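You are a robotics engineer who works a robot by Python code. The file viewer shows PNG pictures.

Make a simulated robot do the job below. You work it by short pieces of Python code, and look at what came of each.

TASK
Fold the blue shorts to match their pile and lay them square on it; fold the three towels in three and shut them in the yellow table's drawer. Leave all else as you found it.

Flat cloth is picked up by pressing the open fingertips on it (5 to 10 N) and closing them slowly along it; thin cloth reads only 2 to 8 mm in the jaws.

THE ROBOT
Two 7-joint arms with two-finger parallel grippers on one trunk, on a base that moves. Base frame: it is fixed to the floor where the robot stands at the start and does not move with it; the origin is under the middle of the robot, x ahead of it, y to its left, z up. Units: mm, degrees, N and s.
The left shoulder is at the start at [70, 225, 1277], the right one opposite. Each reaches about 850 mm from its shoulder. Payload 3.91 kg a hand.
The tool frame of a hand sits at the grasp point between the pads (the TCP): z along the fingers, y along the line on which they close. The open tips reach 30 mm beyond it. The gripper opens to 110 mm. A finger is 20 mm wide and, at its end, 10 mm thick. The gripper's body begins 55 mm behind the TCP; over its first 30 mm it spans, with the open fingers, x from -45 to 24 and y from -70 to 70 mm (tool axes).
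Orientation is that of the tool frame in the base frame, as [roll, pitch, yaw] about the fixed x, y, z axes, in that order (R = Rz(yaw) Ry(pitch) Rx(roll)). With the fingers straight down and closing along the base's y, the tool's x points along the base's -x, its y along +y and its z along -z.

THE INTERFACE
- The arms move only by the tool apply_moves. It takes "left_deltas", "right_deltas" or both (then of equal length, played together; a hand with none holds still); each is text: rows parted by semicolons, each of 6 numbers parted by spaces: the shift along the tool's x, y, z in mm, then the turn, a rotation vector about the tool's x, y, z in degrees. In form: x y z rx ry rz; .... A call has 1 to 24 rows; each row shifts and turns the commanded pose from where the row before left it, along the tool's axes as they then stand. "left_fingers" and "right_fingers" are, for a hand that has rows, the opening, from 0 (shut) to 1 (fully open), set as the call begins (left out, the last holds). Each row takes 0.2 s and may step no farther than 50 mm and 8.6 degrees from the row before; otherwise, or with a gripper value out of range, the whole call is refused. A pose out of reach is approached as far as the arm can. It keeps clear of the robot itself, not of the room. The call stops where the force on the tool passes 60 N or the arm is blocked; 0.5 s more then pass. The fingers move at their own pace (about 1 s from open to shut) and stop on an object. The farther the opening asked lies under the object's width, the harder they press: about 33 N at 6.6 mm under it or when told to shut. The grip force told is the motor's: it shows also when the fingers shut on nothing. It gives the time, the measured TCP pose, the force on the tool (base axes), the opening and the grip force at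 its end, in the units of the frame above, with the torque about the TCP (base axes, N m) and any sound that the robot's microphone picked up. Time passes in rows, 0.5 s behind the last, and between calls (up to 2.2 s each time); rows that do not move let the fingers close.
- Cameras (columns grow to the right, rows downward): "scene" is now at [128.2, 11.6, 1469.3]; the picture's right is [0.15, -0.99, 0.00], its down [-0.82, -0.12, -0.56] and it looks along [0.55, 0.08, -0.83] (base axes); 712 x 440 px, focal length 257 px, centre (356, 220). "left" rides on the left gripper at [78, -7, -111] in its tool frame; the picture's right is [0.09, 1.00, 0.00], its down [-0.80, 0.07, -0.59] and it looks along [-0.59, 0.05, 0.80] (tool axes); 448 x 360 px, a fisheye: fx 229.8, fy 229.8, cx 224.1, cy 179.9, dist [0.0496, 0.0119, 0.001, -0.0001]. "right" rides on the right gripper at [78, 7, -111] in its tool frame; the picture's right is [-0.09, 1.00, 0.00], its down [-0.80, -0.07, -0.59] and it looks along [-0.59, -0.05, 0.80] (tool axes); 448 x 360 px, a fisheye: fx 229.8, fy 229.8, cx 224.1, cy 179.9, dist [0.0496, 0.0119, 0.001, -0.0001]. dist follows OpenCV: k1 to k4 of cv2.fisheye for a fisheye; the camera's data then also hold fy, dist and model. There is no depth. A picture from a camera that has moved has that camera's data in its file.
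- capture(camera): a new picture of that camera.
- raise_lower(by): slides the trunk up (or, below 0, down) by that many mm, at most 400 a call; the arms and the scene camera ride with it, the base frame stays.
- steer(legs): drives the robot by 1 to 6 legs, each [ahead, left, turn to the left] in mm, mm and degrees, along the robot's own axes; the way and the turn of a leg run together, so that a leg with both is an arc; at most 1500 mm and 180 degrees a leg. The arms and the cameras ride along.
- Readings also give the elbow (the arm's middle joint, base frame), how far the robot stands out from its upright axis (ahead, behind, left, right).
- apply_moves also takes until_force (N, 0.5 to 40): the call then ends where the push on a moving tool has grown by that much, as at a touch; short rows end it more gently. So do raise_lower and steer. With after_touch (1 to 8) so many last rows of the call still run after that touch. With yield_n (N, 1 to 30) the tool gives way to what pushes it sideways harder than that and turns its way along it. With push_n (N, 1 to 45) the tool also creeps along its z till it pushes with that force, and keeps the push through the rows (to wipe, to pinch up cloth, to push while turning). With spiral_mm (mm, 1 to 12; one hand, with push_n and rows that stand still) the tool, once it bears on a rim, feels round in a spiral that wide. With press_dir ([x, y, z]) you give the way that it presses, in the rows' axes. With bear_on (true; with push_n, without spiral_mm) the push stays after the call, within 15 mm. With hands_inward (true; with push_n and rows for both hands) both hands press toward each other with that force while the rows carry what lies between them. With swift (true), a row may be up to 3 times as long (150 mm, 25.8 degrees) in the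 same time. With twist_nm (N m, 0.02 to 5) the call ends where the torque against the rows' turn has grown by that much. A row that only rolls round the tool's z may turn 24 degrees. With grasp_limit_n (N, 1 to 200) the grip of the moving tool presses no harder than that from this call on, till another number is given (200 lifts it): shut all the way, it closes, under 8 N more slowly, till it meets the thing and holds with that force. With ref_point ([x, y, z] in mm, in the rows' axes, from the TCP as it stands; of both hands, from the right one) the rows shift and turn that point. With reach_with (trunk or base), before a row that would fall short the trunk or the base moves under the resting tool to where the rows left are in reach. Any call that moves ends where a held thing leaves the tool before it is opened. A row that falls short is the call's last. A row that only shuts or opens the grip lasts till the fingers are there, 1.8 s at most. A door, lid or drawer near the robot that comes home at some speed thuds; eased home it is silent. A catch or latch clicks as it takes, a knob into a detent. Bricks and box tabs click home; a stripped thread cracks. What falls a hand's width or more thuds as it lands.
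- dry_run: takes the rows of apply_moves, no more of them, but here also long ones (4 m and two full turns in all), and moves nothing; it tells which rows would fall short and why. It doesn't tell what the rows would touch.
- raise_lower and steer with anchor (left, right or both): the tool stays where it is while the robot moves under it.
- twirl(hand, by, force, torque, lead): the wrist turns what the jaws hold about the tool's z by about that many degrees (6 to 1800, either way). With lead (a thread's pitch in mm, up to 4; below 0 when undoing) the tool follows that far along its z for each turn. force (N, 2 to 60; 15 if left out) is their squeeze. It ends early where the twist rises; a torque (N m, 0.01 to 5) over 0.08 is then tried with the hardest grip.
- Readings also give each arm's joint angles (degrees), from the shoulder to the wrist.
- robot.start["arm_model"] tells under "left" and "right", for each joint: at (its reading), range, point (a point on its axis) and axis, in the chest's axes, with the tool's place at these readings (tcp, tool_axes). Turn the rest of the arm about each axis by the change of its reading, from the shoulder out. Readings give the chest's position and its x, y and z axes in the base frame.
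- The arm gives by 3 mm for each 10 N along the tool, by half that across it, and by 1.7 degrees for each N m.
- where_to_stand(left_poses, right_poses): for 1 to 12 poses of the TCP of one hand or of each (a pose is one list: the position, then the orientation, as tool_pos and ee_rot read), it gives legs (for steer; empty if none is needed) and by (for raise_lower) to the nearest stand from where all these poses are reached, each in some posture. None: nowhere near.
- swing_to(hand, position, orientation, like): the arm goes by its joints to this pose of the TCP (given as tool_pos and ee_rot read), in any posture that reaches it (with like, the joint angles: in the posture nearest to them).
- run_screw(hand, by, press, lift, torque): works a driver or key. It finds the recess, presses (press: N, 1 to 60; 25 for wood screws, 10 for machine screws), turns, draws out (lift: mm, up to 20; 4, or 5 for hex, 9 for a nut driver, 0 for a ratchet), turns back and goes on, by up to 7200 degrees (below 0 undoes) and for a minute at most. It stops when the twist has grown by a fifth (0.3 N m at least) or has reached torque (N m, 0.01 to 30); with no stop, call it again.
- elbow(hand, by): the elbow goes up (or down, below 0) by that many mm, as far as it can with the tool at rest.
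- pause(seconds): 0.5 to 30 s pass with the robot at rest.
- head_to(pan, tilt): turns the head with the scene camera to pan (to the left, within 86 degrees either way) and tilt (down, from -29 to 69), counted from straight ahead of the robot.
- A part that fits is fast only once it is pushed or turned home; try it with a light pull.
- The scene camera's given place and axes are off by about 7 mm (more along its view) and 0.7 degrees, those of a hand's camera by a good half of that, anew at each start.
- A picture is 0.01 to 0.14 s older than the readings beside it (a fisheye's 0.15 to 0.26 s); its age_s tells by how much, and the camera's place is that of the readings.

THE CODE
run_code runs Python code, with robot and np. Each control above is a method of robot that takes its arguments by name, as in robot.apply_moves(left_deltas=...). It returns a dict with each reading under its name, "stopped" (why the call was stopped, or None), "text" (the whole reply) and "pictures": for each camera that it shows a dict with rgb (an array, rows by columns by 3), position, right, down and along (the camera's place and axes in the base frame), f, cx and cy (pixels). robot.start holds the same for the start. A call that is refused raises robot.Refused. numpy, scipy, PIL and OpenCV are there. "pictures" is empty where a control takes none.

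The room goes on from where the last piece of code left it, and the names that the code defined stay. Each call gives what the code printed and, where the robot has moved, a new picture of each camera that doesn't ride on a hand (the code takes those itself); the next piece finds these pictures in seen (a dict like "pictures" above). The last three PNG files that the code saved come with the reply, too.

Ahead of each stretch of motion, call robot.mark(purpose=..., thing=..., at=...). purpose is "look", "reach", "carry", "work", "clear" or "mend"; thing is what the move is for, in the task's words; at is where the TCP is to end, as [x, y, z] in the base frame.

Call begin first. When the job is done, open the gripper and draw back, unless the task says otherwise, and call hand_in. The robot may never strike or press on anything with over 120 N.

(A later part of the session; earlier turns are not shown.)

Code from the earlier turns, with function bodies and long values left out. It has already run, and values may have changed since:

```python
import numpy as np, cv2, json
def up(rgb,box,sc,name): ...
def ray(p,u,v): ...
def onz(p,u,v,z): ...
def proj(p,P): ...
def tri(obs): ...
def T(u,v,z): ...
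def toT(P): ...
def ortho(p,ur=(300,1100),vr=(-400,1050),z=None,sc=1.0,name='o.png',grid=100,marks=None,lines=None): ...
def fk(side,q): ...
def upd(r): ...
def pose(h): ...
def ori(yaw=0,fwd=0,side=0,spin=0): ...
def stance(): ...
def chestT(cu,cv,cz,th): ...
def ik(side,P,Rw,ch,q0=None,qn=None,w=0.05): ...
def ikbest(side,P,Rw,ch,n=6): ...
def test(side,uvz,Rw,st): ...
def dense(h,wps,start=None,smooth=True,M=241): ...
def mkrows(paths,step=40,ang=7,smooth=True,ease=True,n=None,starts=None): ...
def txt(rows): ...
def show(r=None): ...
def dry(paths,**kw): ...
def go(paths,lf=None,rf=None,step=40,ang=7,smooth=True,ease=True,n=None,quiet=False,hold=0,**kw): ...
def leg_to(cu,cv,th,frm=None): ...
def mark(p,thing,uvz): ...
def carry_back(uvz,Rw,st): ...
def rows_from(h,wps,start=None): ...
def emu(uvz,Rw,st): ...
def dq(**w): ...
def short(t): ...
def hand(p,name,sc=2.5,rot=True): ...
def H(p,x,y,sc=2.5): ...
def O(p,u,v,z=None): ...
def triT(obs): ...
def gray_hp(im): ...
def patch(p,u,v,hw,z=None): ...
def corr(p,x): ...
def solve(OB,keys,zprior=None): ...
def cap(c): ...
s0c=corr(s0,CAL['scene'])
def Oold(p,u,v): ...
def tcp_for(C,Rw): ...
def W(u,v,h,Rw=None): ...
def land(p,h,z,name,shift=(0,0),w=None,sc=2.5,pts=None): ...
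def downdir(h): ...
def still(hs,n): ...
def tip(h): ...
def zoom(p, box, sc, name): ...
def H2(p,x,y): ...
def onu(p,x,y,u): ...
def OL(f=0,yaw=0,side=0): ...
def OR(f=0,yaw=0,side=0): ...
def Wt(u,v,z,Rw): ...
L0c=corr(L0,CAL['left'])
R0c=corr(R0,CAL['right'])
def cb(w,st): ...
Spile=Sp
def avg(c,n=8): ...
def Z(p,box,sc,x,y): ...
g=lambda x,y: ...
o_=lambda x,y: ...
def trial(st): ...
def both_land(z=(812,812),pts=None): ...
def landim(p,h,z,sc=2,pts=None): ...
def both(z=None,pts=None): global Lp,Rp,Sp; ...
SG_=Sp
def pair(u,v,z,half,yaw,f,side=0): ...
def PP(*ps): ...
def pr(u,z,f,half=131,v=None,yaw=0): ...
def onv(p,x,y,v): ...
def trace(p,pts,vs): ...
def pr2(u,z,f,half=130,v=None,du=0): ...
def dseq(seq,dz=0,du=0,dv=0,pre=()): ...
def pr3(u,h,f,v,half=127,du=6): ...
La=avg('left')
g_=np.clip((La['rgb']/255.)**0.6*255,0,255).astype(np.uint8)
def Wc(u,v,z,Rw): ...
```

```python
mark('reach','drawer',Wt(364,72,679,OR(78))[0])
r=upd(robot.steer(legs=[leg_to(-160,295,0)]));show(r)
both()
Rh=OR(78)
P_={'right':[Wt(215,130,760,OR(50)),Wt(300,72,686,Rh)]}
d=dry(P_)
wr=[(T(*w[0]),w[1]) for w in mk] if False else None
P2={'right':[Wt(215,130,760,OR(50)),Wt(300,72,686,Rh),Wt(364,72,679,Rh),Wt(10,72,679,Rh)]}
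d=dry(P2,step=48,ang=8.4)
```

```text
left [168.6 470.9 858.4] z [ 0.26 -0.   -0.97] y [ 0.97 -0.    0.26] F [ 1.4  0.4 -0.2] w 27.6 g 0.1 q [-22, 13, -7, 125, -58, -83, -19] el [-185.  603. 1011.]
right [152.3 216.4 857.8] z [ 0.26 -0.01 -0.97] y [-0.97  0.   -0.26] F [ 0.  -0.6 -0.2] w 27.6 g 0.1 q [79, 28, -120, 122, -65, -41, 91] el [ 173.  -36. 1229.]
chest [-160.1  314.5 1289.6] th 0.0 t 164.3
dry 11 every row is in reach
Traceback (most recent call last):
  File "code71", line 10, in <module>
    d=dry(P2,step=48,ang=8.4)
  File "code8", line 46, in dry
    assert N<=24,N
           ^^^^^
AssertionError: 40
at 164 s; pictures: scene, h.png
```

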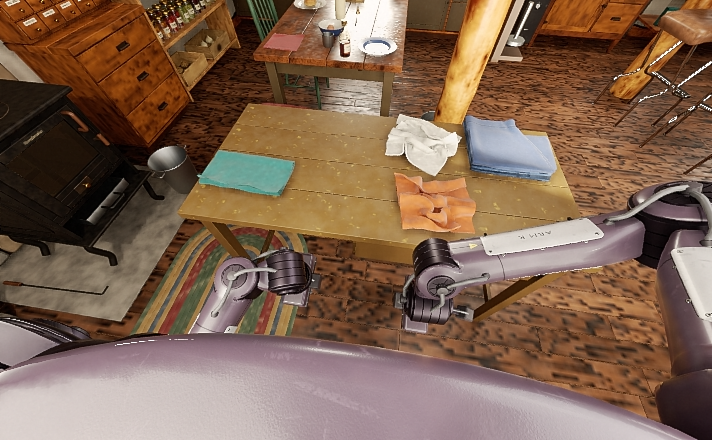

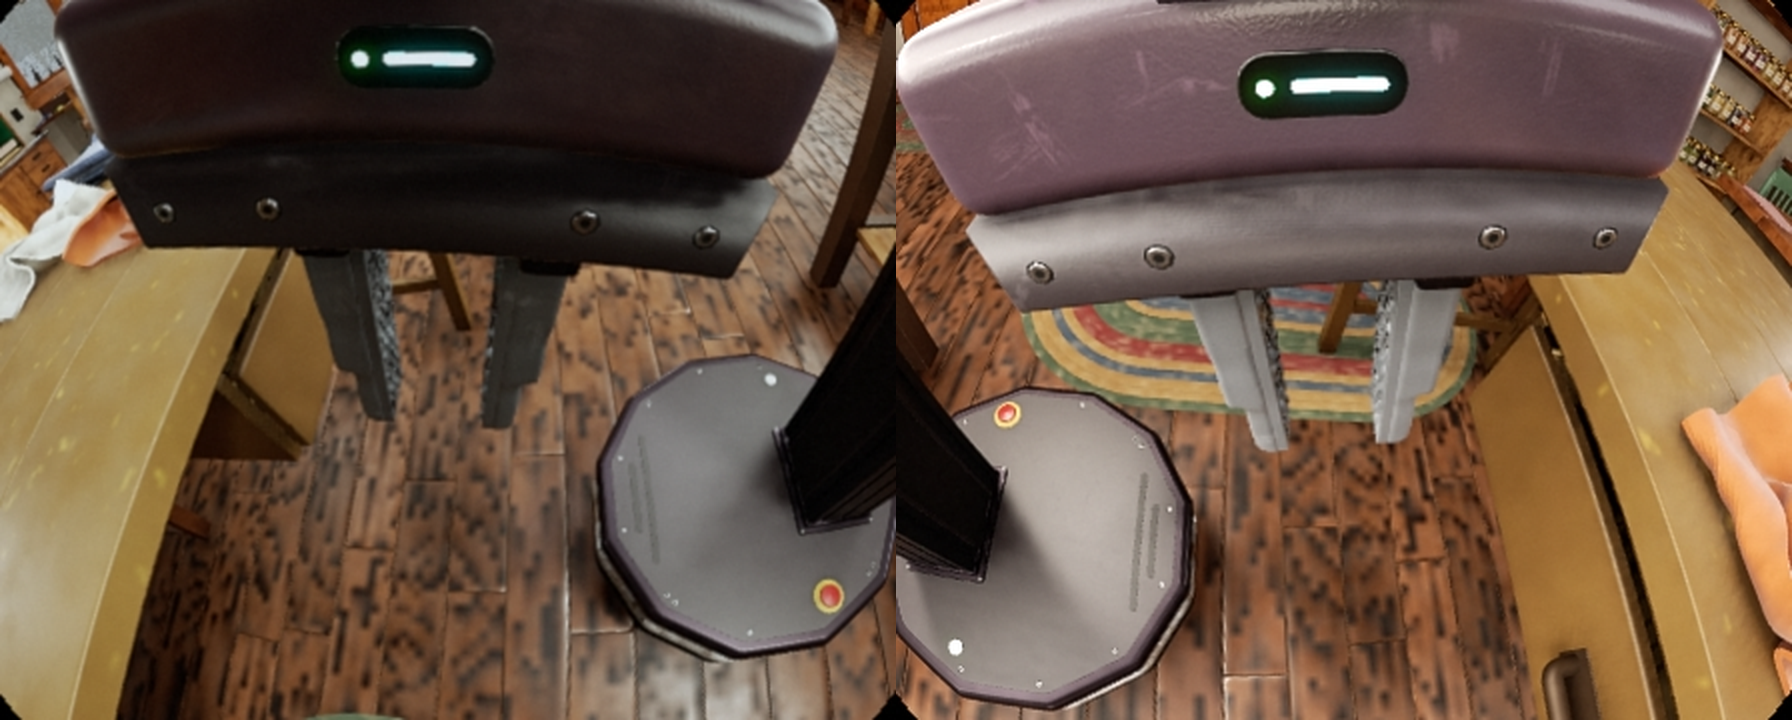

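```python
print('post',toT(onz(*H2(Lp,825,283),0)).round())
print('base rim',[toT(onz(*H2(Lp,x,y),z)).round() for x,y in[(598,470)] for z in (200,250,300)],[toT(onz(*H2(Rp,x-896,y),z)).round() for x,y in[(1193,510)] for z in (200,250,300)])
def dw(h,wps): return short(dq(**{h:[(T(*w[0]),w[1]) for w in wps]})['text'])
print(dw('right',[Wt(190,170,800,OR(35)),Wt(215,130,760,OR(50)),Wt(260,100,720,OR(65)),Wt(300,72,686,Rh),Wt(364,72,679,Rh)]+[Wt(u,72,679,Rh) for u in range(320,-40,-40)]+[Wt(-70,72,700,Rh),Wt(-40,72,800,OR(55)),Wt(80,150,880,OR(25))]))
```

```text
post [-680. -351.    0.]
base rim [array([ 87., 233., 200.]), array([ 90., 254., 250.]), array([ 93., 275., 300.])] [array([ 85., 388., 200.]), array([ 87., 372., 250.]), array([ 89., 356., 300.])]
right hand would fall short: row 17 (row 17: the arm would meet the robot's body; short by 39.0 mm and 7.0 degrees; the last pose is in reach with the trunk moved by 50.0 mm)
at 164 s; pictures: scene
```

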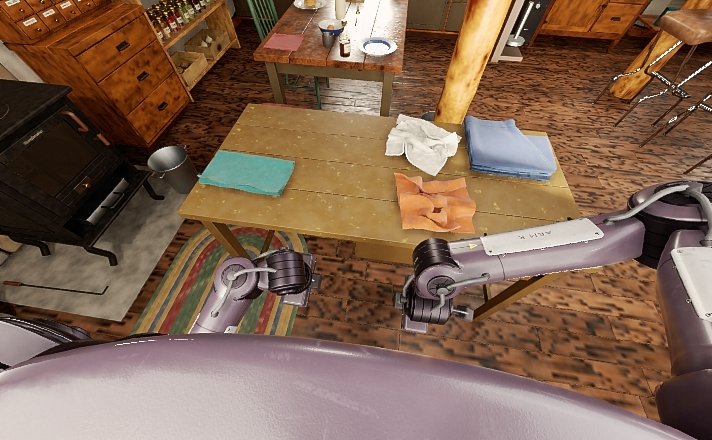

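```python
go({'right':[Wt(215,130,760,OR(50)),Wt(305,72,686,Rh)]},rf=50/110)
both(pts=[(350,33,678),(349,108,680),(372,22,694),(372,121,695)])
```

```text
left [169.  470.9 858.1] z [ 0.26 -0.   -0.97] y [ 0.97 -0.    0.26] F [-0.3  0.5 -0.3] w 27.6 g 0.0 q [-22, 12, -7, 125, -58, -83, -19] el [-184.  602. 1010.]
right [278.1  71.6 692.5] z [ 0.98  0.   -0.21] y [-0.21  0.   -0.98] F [-0.  -0.9 -3.6] w 49.7 g 0.1 q [21, 23, -118, 41, 73, -28, -6] el [ 1.000e+00 -1.200e+01  1.023e+03]
chest [-160.3  314.3 1289.4] th 0.0 t 168.7
right joints allow a turn about the tool's z of: [280.0, -180.0]
at 169 s; pictures: scene, h.png
```

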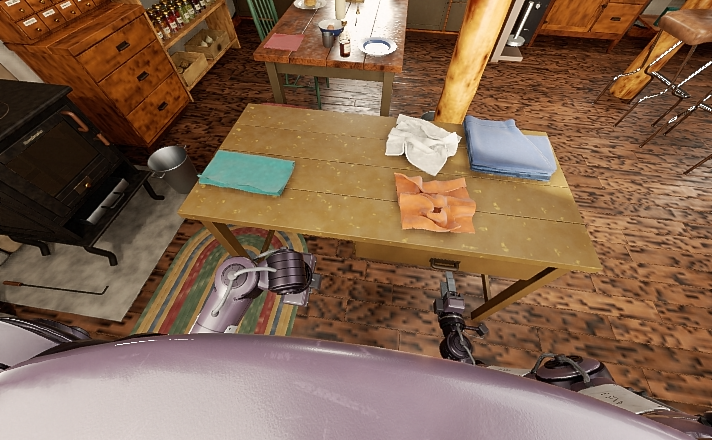

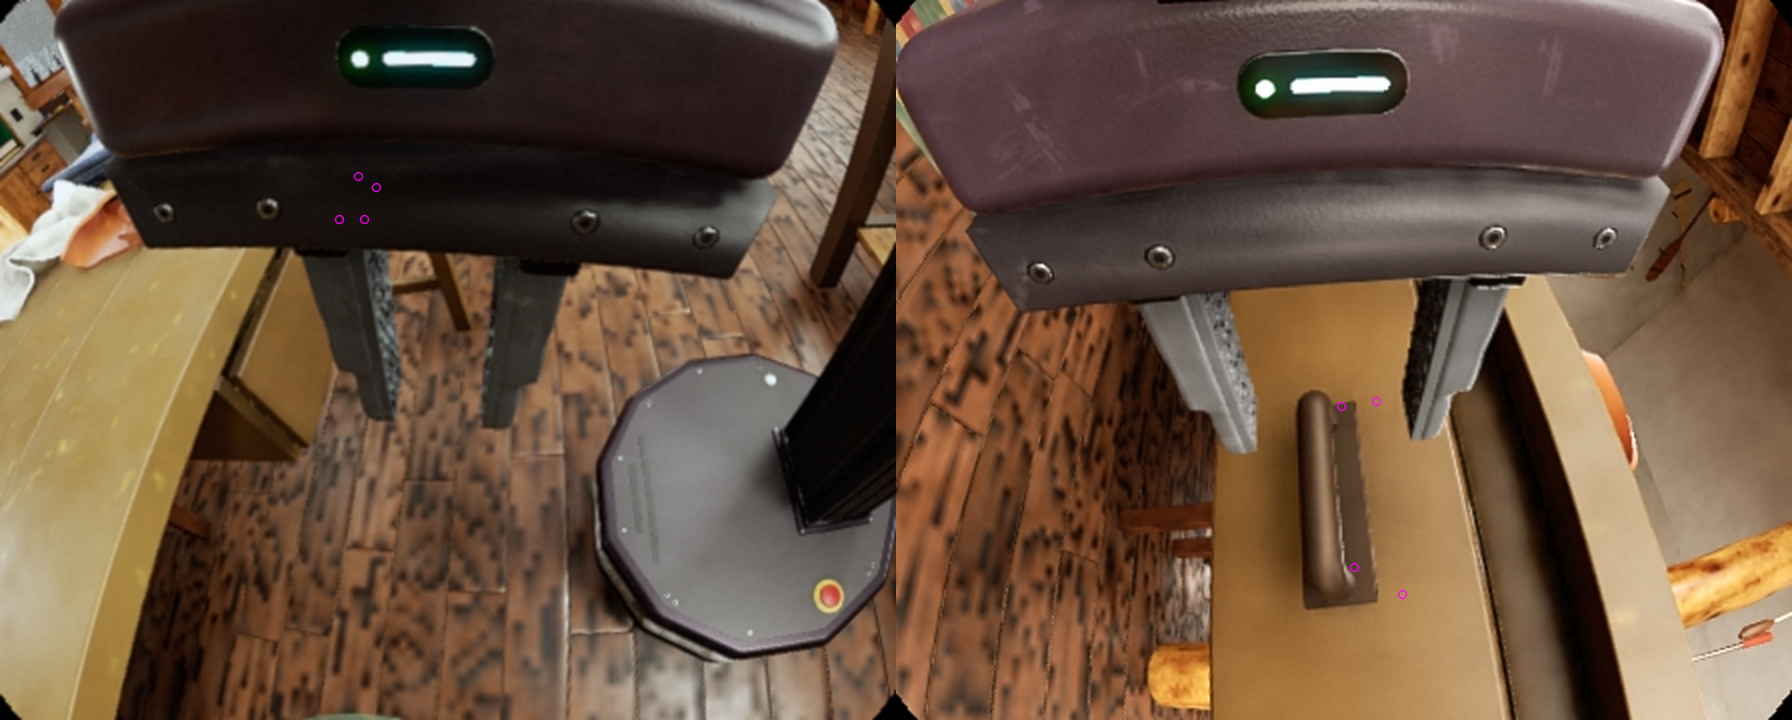

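```python
print('plate top -y',triT([(L0c,70+142/8,120+418/8),(R0c,290+140/8,90+441/8),H2(Rp,1378-896,601)]))
print('plate top +y',triT([(L0c,70+748/8,120+385/8),(R0c,290+702/8,90+352/8),H2(Rp,1355-896,402)]))
print('bar -y',triT([(L0c,70+205/8,120+235/8),(R0c,290+175/8,90+265/8),H2(Rp,1322-896,572)]))
print('bar +y',triT([(L0c,70+660/8,120+205/8),(R0c,290+605/8,90+198/8),H2(Rp,1313-896,406)]))
print('bar mid',[onu(*H2(Rp,1317-896,480),u).round() for u in (340,350,360)])
print('plate',[onu(*H2(Rp,x-896,y),u).round() for x,y in[(1378,601),(1304,608),(1355,402)] for u in (371,380)])
zoom(Rp,(330,360,560,630),8,'r.png')
up(Sp['rgb'],(400,235,490,310),12,'a.png')
```

```text
plate top -y (array([375.3,  21. , 686.6]), [4.2, 3.0, 3.7])
plate top +y (array([374.5, 122.4, 687.5]), [4.6, 2.8, 4.3])
bar -y (array([353.7,  32.8, 668.5]), [5.0, 3.6, 4.5])
bar +y (array([352.6, 110.3, 670.4]), [6.0, 3.2, 5.4])
bar mid [array([340.,  69., 668.]), array([350.,  73., 665.]), array([360.,  78., 663.])]
plate [array([371.,  21., 683.]), array([380.,  22., 682.]), array([371.,  21., 650.]), array([380.,  22., 648.]), array([371., 123., 684.]), array([380., 128., 683.])]
at 169 s; pictures: r.png, a.png
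```

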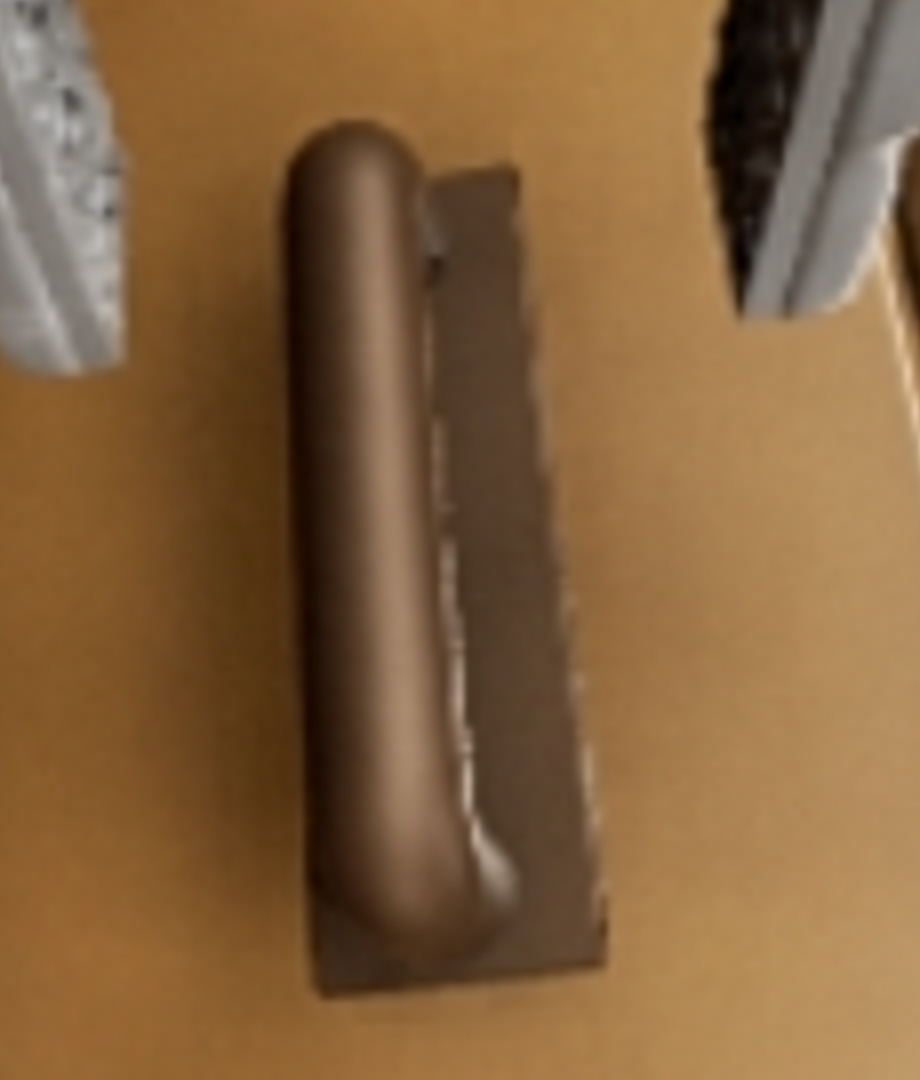

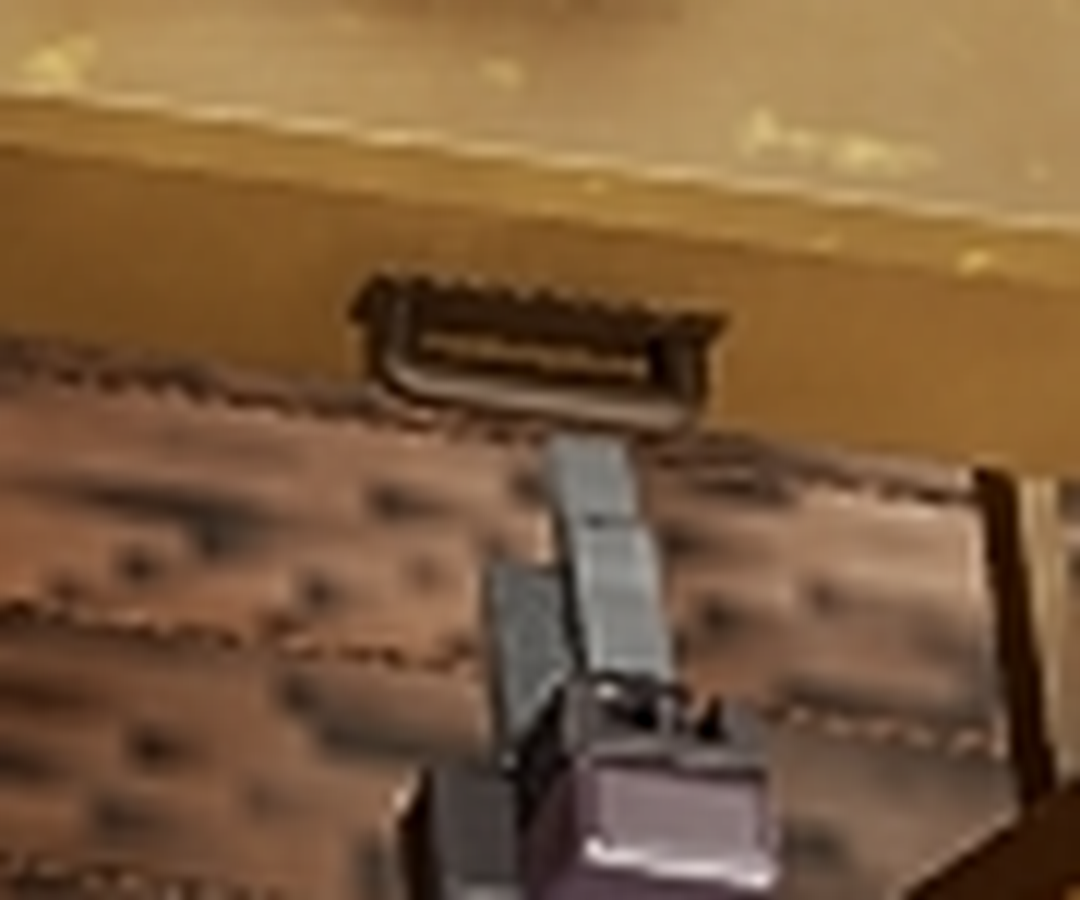

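```python
go({'right':[Wt(335,72,671,Rh),Wt(364,72,665,Rh)]},rf=40/110,step=16)
mark('work','drawer',Wt(30,72,665,Rh)[0])
r=upd(robot.apply_moves(**still(['right'],2),right_fingers=0,grasp_limit_n=200));show(r)
both()
```

```text
left [169.  471.2 858.1] z [ 0.26 -0.   -0.97] y [ 0.97 -0.    0.26] F [ 0.1  0.5 -0.1] w 27.6 g 0.0 q [-22, 12, -7, 125, -58, -83, -19] el [-184.  602. 1010.]
right [334.9  72.  671.7] z [ 0.98 -0.   -0.21] y [-0.21 -0.   -0.98] F [ 0.4 -0.9 -2.6] w 41.6 g 0.1 q [20, 10, -114, 12, 61, -22, 10] el [  -0.   58. 1005.]
chest [-160.1  314.8 1289.4] th 0.0 t 170.1
right joints allow a turn about the tool's z of: [360.0, -200.0]
left [168.8 471.4 858. ] z [ 0.26 -0.   -0.97] y [ 0.97 -0.    0.26] F [0.4 0.6 0.1] w 27.6 g 0.0 q [-22, 13, -7, 125, -58, -83, -19] el [-184.  603. 1011.]
right [335.2  71.7 672.9] z [ 0.98 -0.   -0.21] y [-0.21  0.   -0.98] F [ 0.6 -0.2  1.5] w 15.6 g 32.8 q [20, 10, -117, 13, 61, -24, 12] el [   2.   54. 1007.]
chest [-160.7  315.  1289.9] th 0.0 t 171.3
right joints allow a turn about the tool's z of: [360.0, -200.0]
at 171 s; pictures: scene, h.png
```

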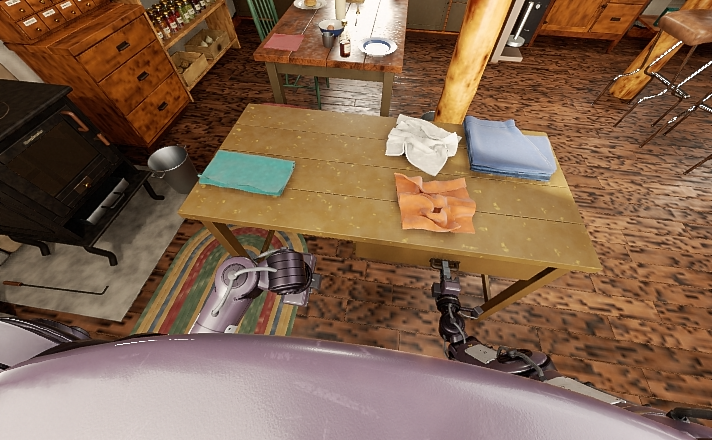

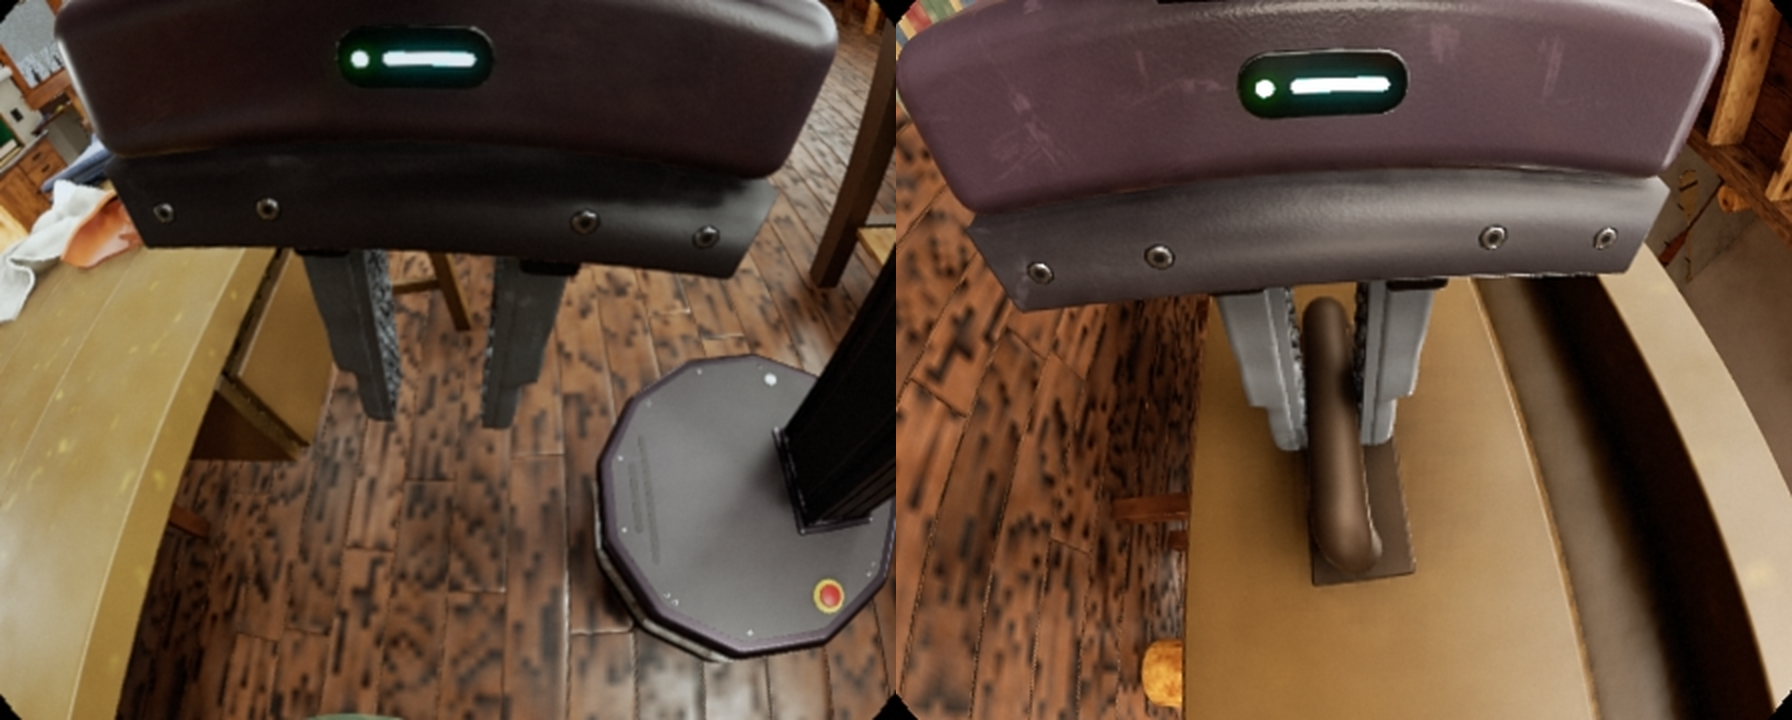

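```python
t=tip('right')
r=go({'right':[((toT(pose('right')[0])+[-200,0,0]),pose('right')[1])]},step=18,yield_n=8)
both()
up(Sp['rgb'],(320,215,600,360),5,'a.png')
```

```text
left [169.6 471.3 857.8] z [ 0.25 -0.   -0.97] y [ 0.97 -0.    0.25] F [ 1.7 -0.8  0.9] w 27.6 g 0.1 q [-22, 13, -7, 125, -58, -83, -19] el [-184.  603. 1011.]
right [143.4  72.  673.3] z [ 0.98  0.   -0.2 ] y [-0.2  -0.   -0.98] F [17.5  2.7 -2. ] w 15.6 g 32.5 q [1, 21, -102, 36, 85, -13, -14] el [ -92.    2. 1003.]
chest [-158.8  314.9 1289.9] th 0.0 t 174.3
right joints allow a turn about the tool's z of: [290.0, -150.0]
at 174 s; pictures: scene, h.png, a.png
```

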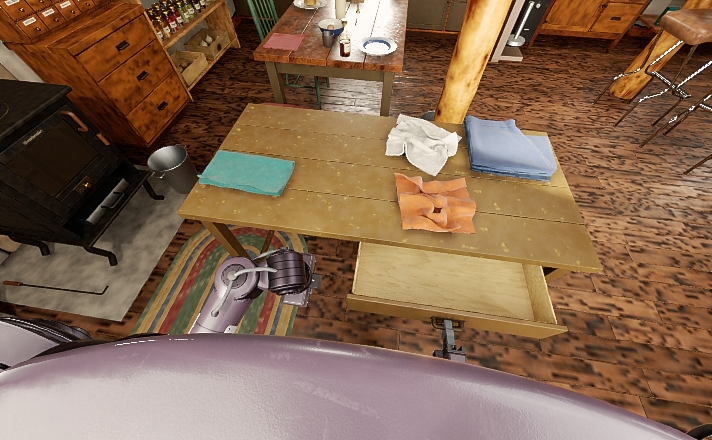

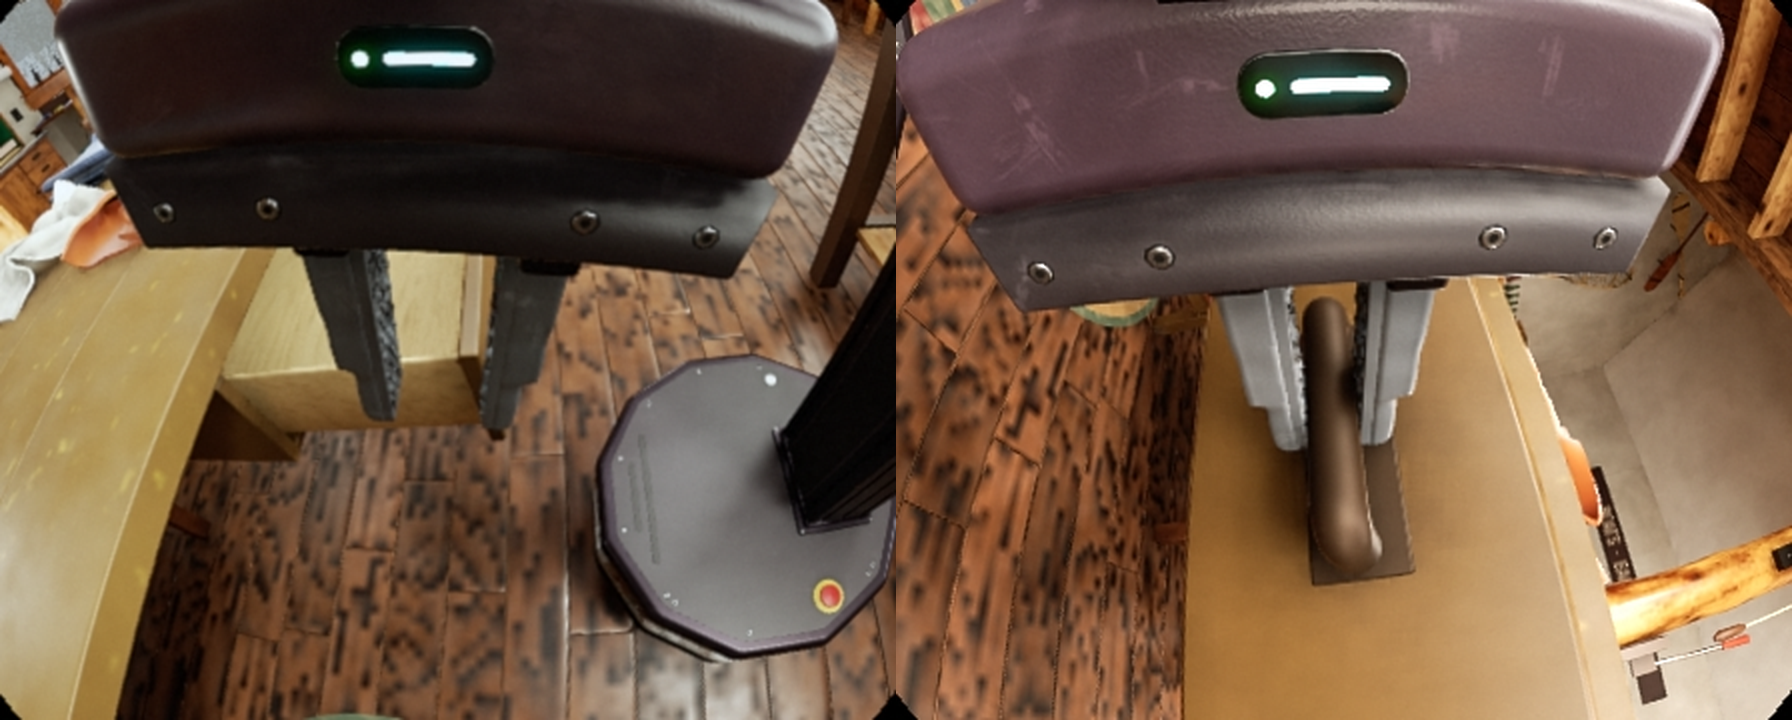

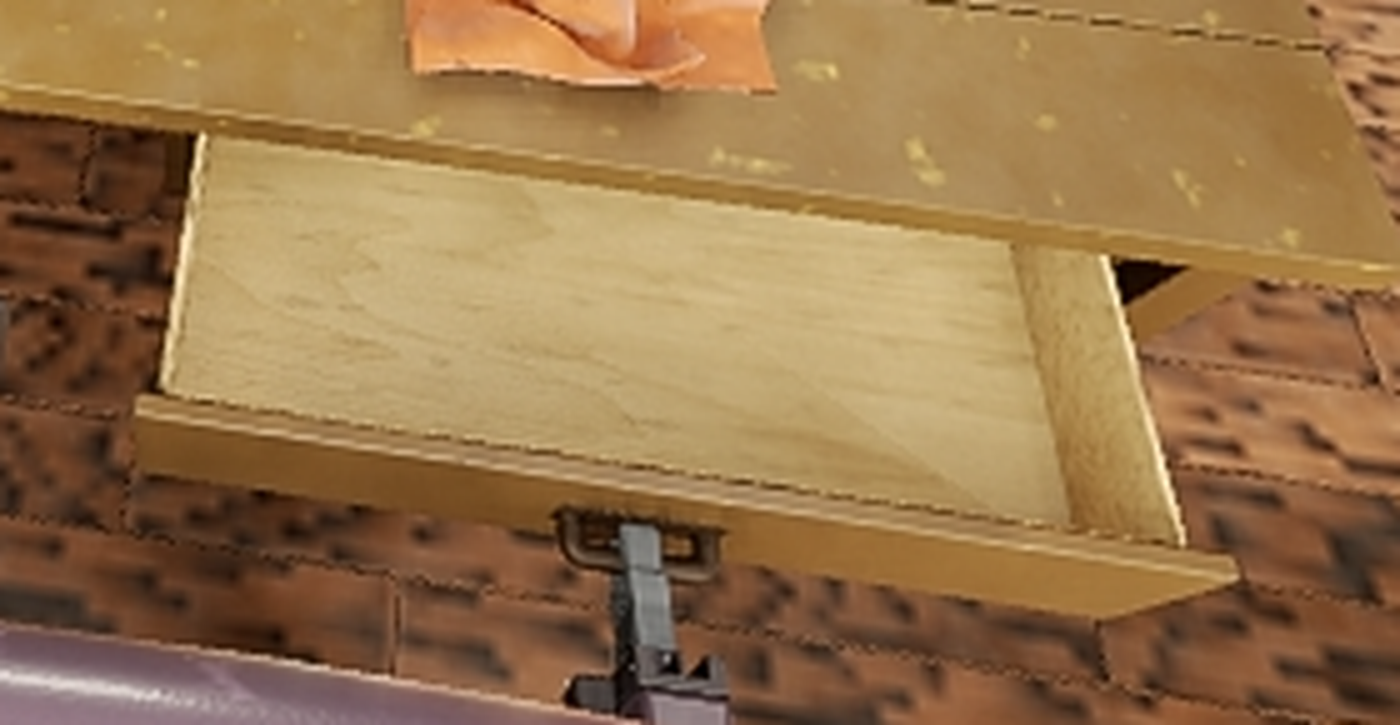

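```python
print(dw('right',[(toT(pose('right')[0])+[-k,0,0],pose('right')[1]) for k in range(20,200,20)]))
r=go({'right':[((toT(pose('right')[0])+[-180,0,0]),pose('right')[1])]},step=12,ease=False,yield_n=8,until_force=12)
both()
up(Sp['rgb'],(320,215,600,380),5,'a.png')
```

```text
every row is in reach
STOPPED: stopped in row 9 (right hand): the force on the tool changed by as much as was asked; the commanded pose now lies on the row's line, as far along as the tool got
left [167.4 470.5 858.4] z [ 0.26 -0.   -0.97] y [ 0.97 -0.    0.26] F [ 0.9 -0.8 -0.3] w 27.6 g 0.1 q [-22, 12, -7, 124, -58, -83, -19] el [-183.  602. 1010.]
right [ 46.6  71.8 674.3] z [ 0.98 -0.   -0.2 ] y [-0.2   0.   -0.98] F [ 0.5  1.1 -2. ] w 15.6 g 32.7 q [-18, 17, -70, 38, 84, 18, -21] el [-177.   21. 1009.]
chest [-163.8  314.4 1289.9] th -0.0 t 179.1
right joints allow a turn about the tool's z of: [300.0, -150.0] | stopped in row 9 (right hand): the force on the tool changed by as much as was asked; the commanded pose now lies on the row's line, as far along as the tool got
at 179 s; pictures: scene, h.png, a.png
```

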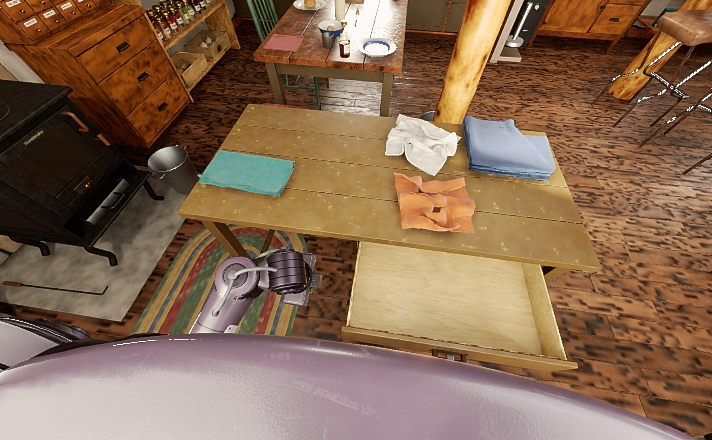

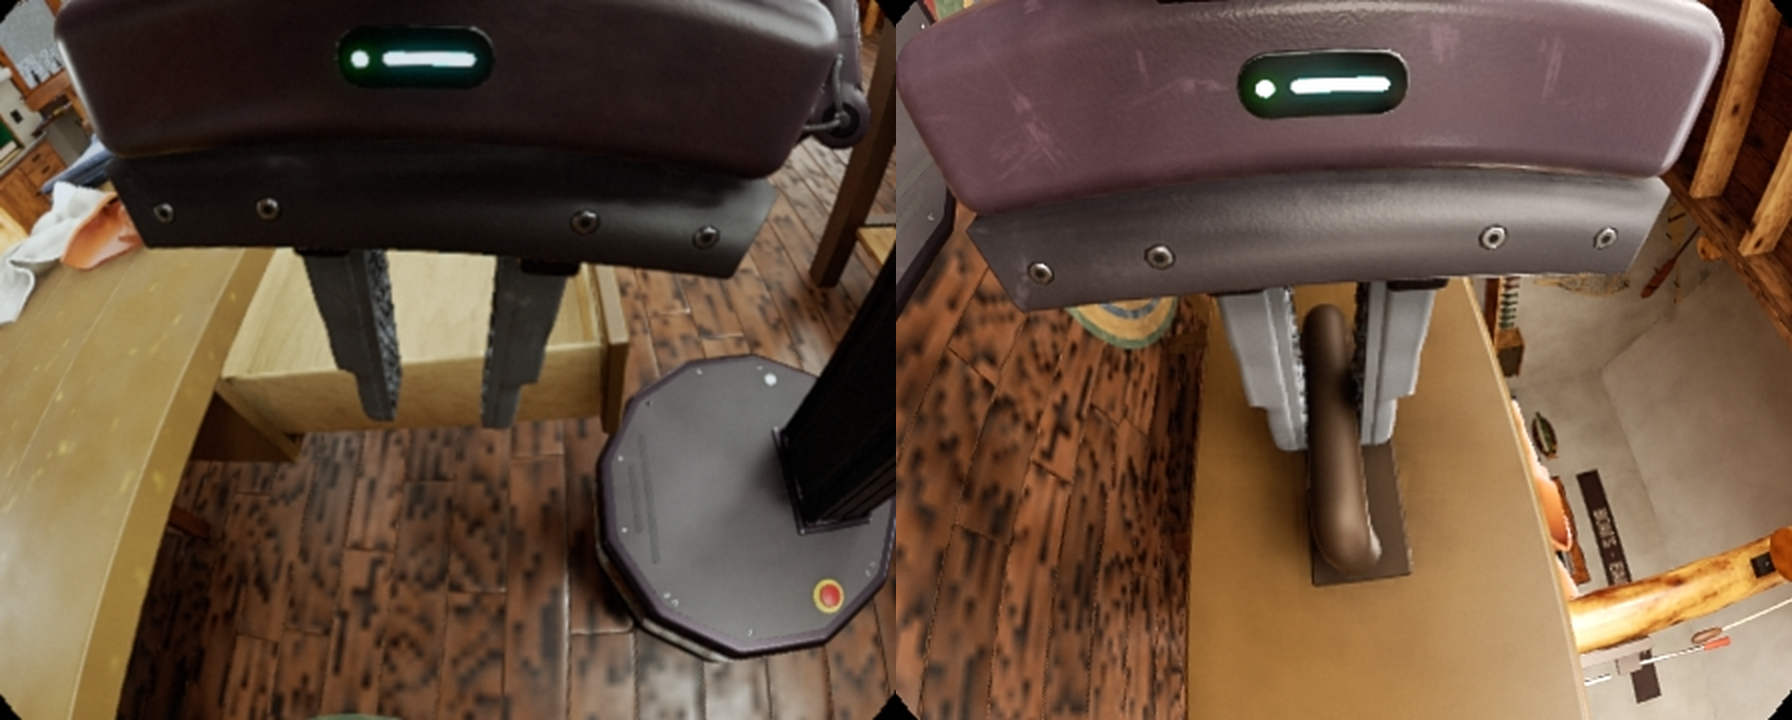

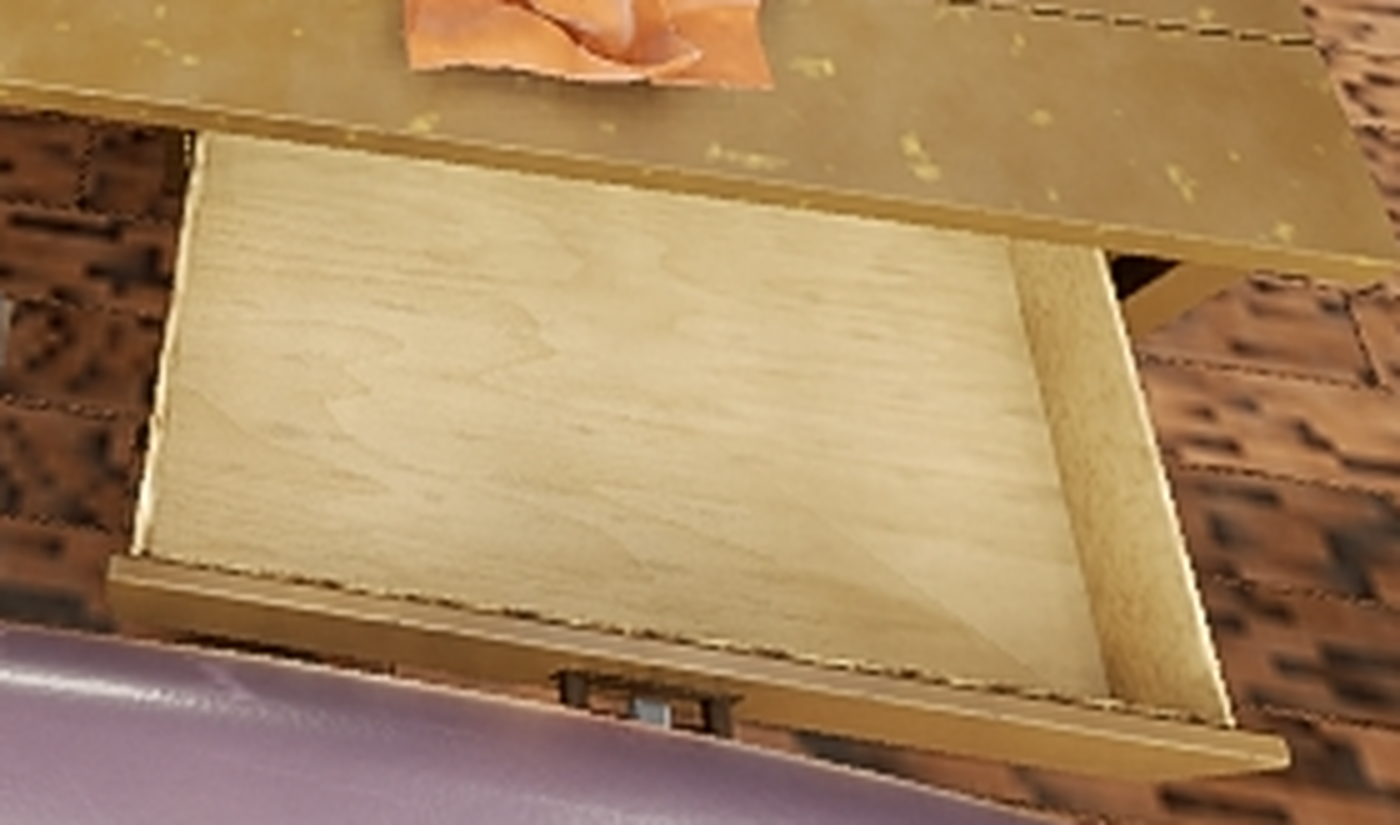

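```python
a_=lambda x,y:Z(Sp,(320,215),5,x,y)
print('front top left outer',triT([a_(108,583),H2(Lp,629,343)]),'inner',triT([a_(113,555),H2(Lp,609,344)]))
print('left wall top at front',triT([a_(132,552),H2(Lp,603,345)]))
for z in (735,745):
    print(z,'rim R',toT(onz(*a_(1228,722),z)).round(),toT(onz(*a_(1100,250),z)).round(),'rim L',toT(onz(*a_(145,552),z)).round(),toT(onz(*a_(205,135),z)).round(),'frontR',toT(onz(*a_(1290,768),z)).round(),toT(onz(*a_(1283,738),z)).round())
for v in (-190,-200,-210): print(v,'floor edge',onv(*a_(1110,697),v).round(),onv(*a_(1010,240),v).round())
print('left wall bottom',[onv(*H2(Lp,450,425),v).round() for v in (345,355)],'top',[onv(*H2(Lp,450,360),v).round() for v in (345,355)])
print('floor edge L cam',[onv(*H2(Lp,245,345),v).round() for v in (340,)])
SD=Sp;LD=Lp
zoom(Lp,(180,230,660,480),6,'l.png')
```

```text
front top left outer (array([ 89.1, 376.8, 736.8]), [1.5, 1.5]) inner (array([102.5, 376.9, 738.3]), [0.6, 0.6])
left wall top at front (array([106.4, 367.9, 727.2]), [0.8, 0.8])
735 rim R [ 107. -208.  735.] [ 373. -208.  735.] rim L [107. 360. 735.] [370. 363. 735.] frontR [  90. -233.  735.] [ 103. -234.  735.]
745 rim R [ 105. -201.  745.] [ 368. -201.  745.] rim L [105. 360. 745.] [365. 362. 745.] frontR [  88. -226.  745.] [ 101. -226.  745.]
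-190 floor edge [ 123. -190.  672.] [ 404. -190.  677.]
-200 floor edge [ 126. -200.  656.] [ 413. -200.  662.]
-210 floor edge [ 129. -210.  641.] [ 421. -210.  646.]
left wall bottom [array([243., 345., 595.]), array([238., 355., 613.])] top [array([217., 345., 696.]), array([213., 355., 709.])]
floor edge L cam [array([386., 340., 736.])]
at 179 s; pictures: l.png
```

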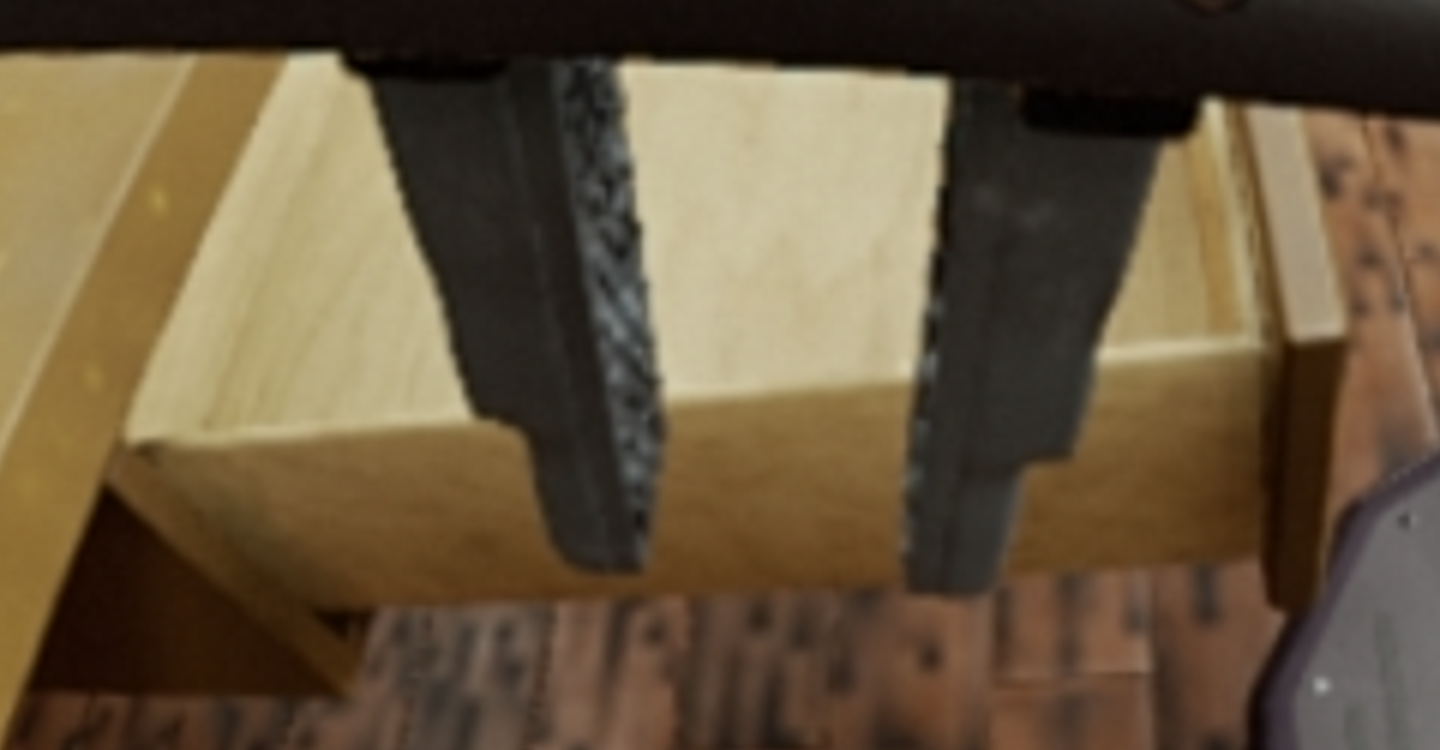

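```python
mark('clear','drawer',Wt(30,72,672,Rh)[0])
SF=(50,765,0)
gl=(498,924);gr=(486,672)
P_={'right':[Wt(38,72,673,Rh),Wt(28,72,720,OR(74)),Wt(50,80,790,OR(58)),Wt(160,140,860,OR(28)),cb(Wt(*gr,875,OR(0)),SF)]}
l0=tip('left');pl=cb(Wt(*gl,875,OL(0)),SF)
P_['left']=[(toT(pose('left')[0]),pose('left')[1])]*3+[Wt(230,472,850,OL(8)),pl]
d=dry(P_)
```

```text
dry 14 every row is in reach
at 179 s; pictures: scene
```

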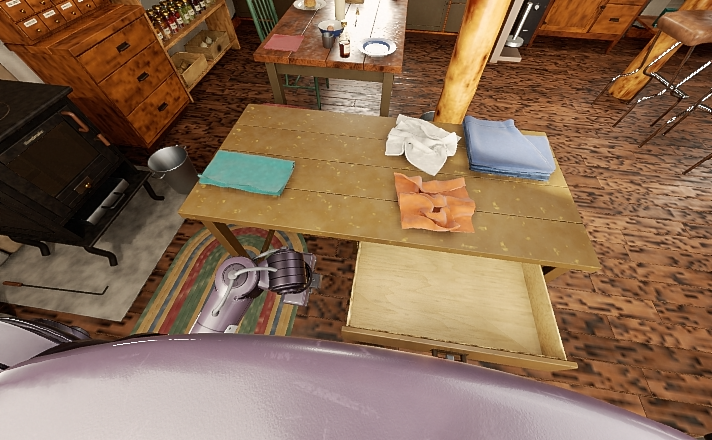

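```python
r=upd(robot.apply_moves(**still(['right'],1),right_fingers=46/110))
mark('reach','green towel',Wt(*gl,815,OL(0))[0])
r=go(P_,lf=46/110)
if not r['stopped']:
    r=upd(robot.steer(legs=[leg_to(*SF)]));show(r)
both(z=816)
ortho(Sp,ur=(330,800),vr=(550,1000),z=816,sc=2,grid=50,name='o.png');
```

```text
left [284.9 473.3 905.1] z [-0.  0. -1.] y [ 1. -0. -0.] F [-0.2 -0.1  0.1] w 45.5 g 0.0 q [3, -5, -5, 107, -13, -110, -73] el [-60. 514. 993.]
right [271.8 221.5 904.9] z [ 0. -0. -1.] y [-1.  0. -0.] F [-0.1 -0.2  0.4] w 45.8 g 0.1 q [4, 0, -21, 106, 2, -110, -71] el [-55.  99. 992.]
chest [-158.8  315.  1290.2] th 0.0 t 184.9
left joints allow a turn about the tool's z of: [40.0, -40.0] | right joints allow a turn about the tool's z of: [30.0, -70.0]
left [493.7 917.4 907.2] z [ 0.  0. -1.] y [ 1.   -0.01  0.  ] F [-0.1 -0.4 -0.7] w 45.5 g 0.0 q [2, -5, -3, 107, -13, -110, -74] el [149. 962. 993.]
right [479.4 664.9 905.4] z [ 0.  0. -1.] y [-1.    0.01 -0.  ] F [0.1 0.6 0.6] w 45.8 g 0.1 q [4, 0, -23, 106, 2, -110, -70] el [156. 547. 993.]
chest [  49.4  748.  1291.6] th -0.2 t 188.0
at 188 s; pictures: scene, h.png, o.png
```

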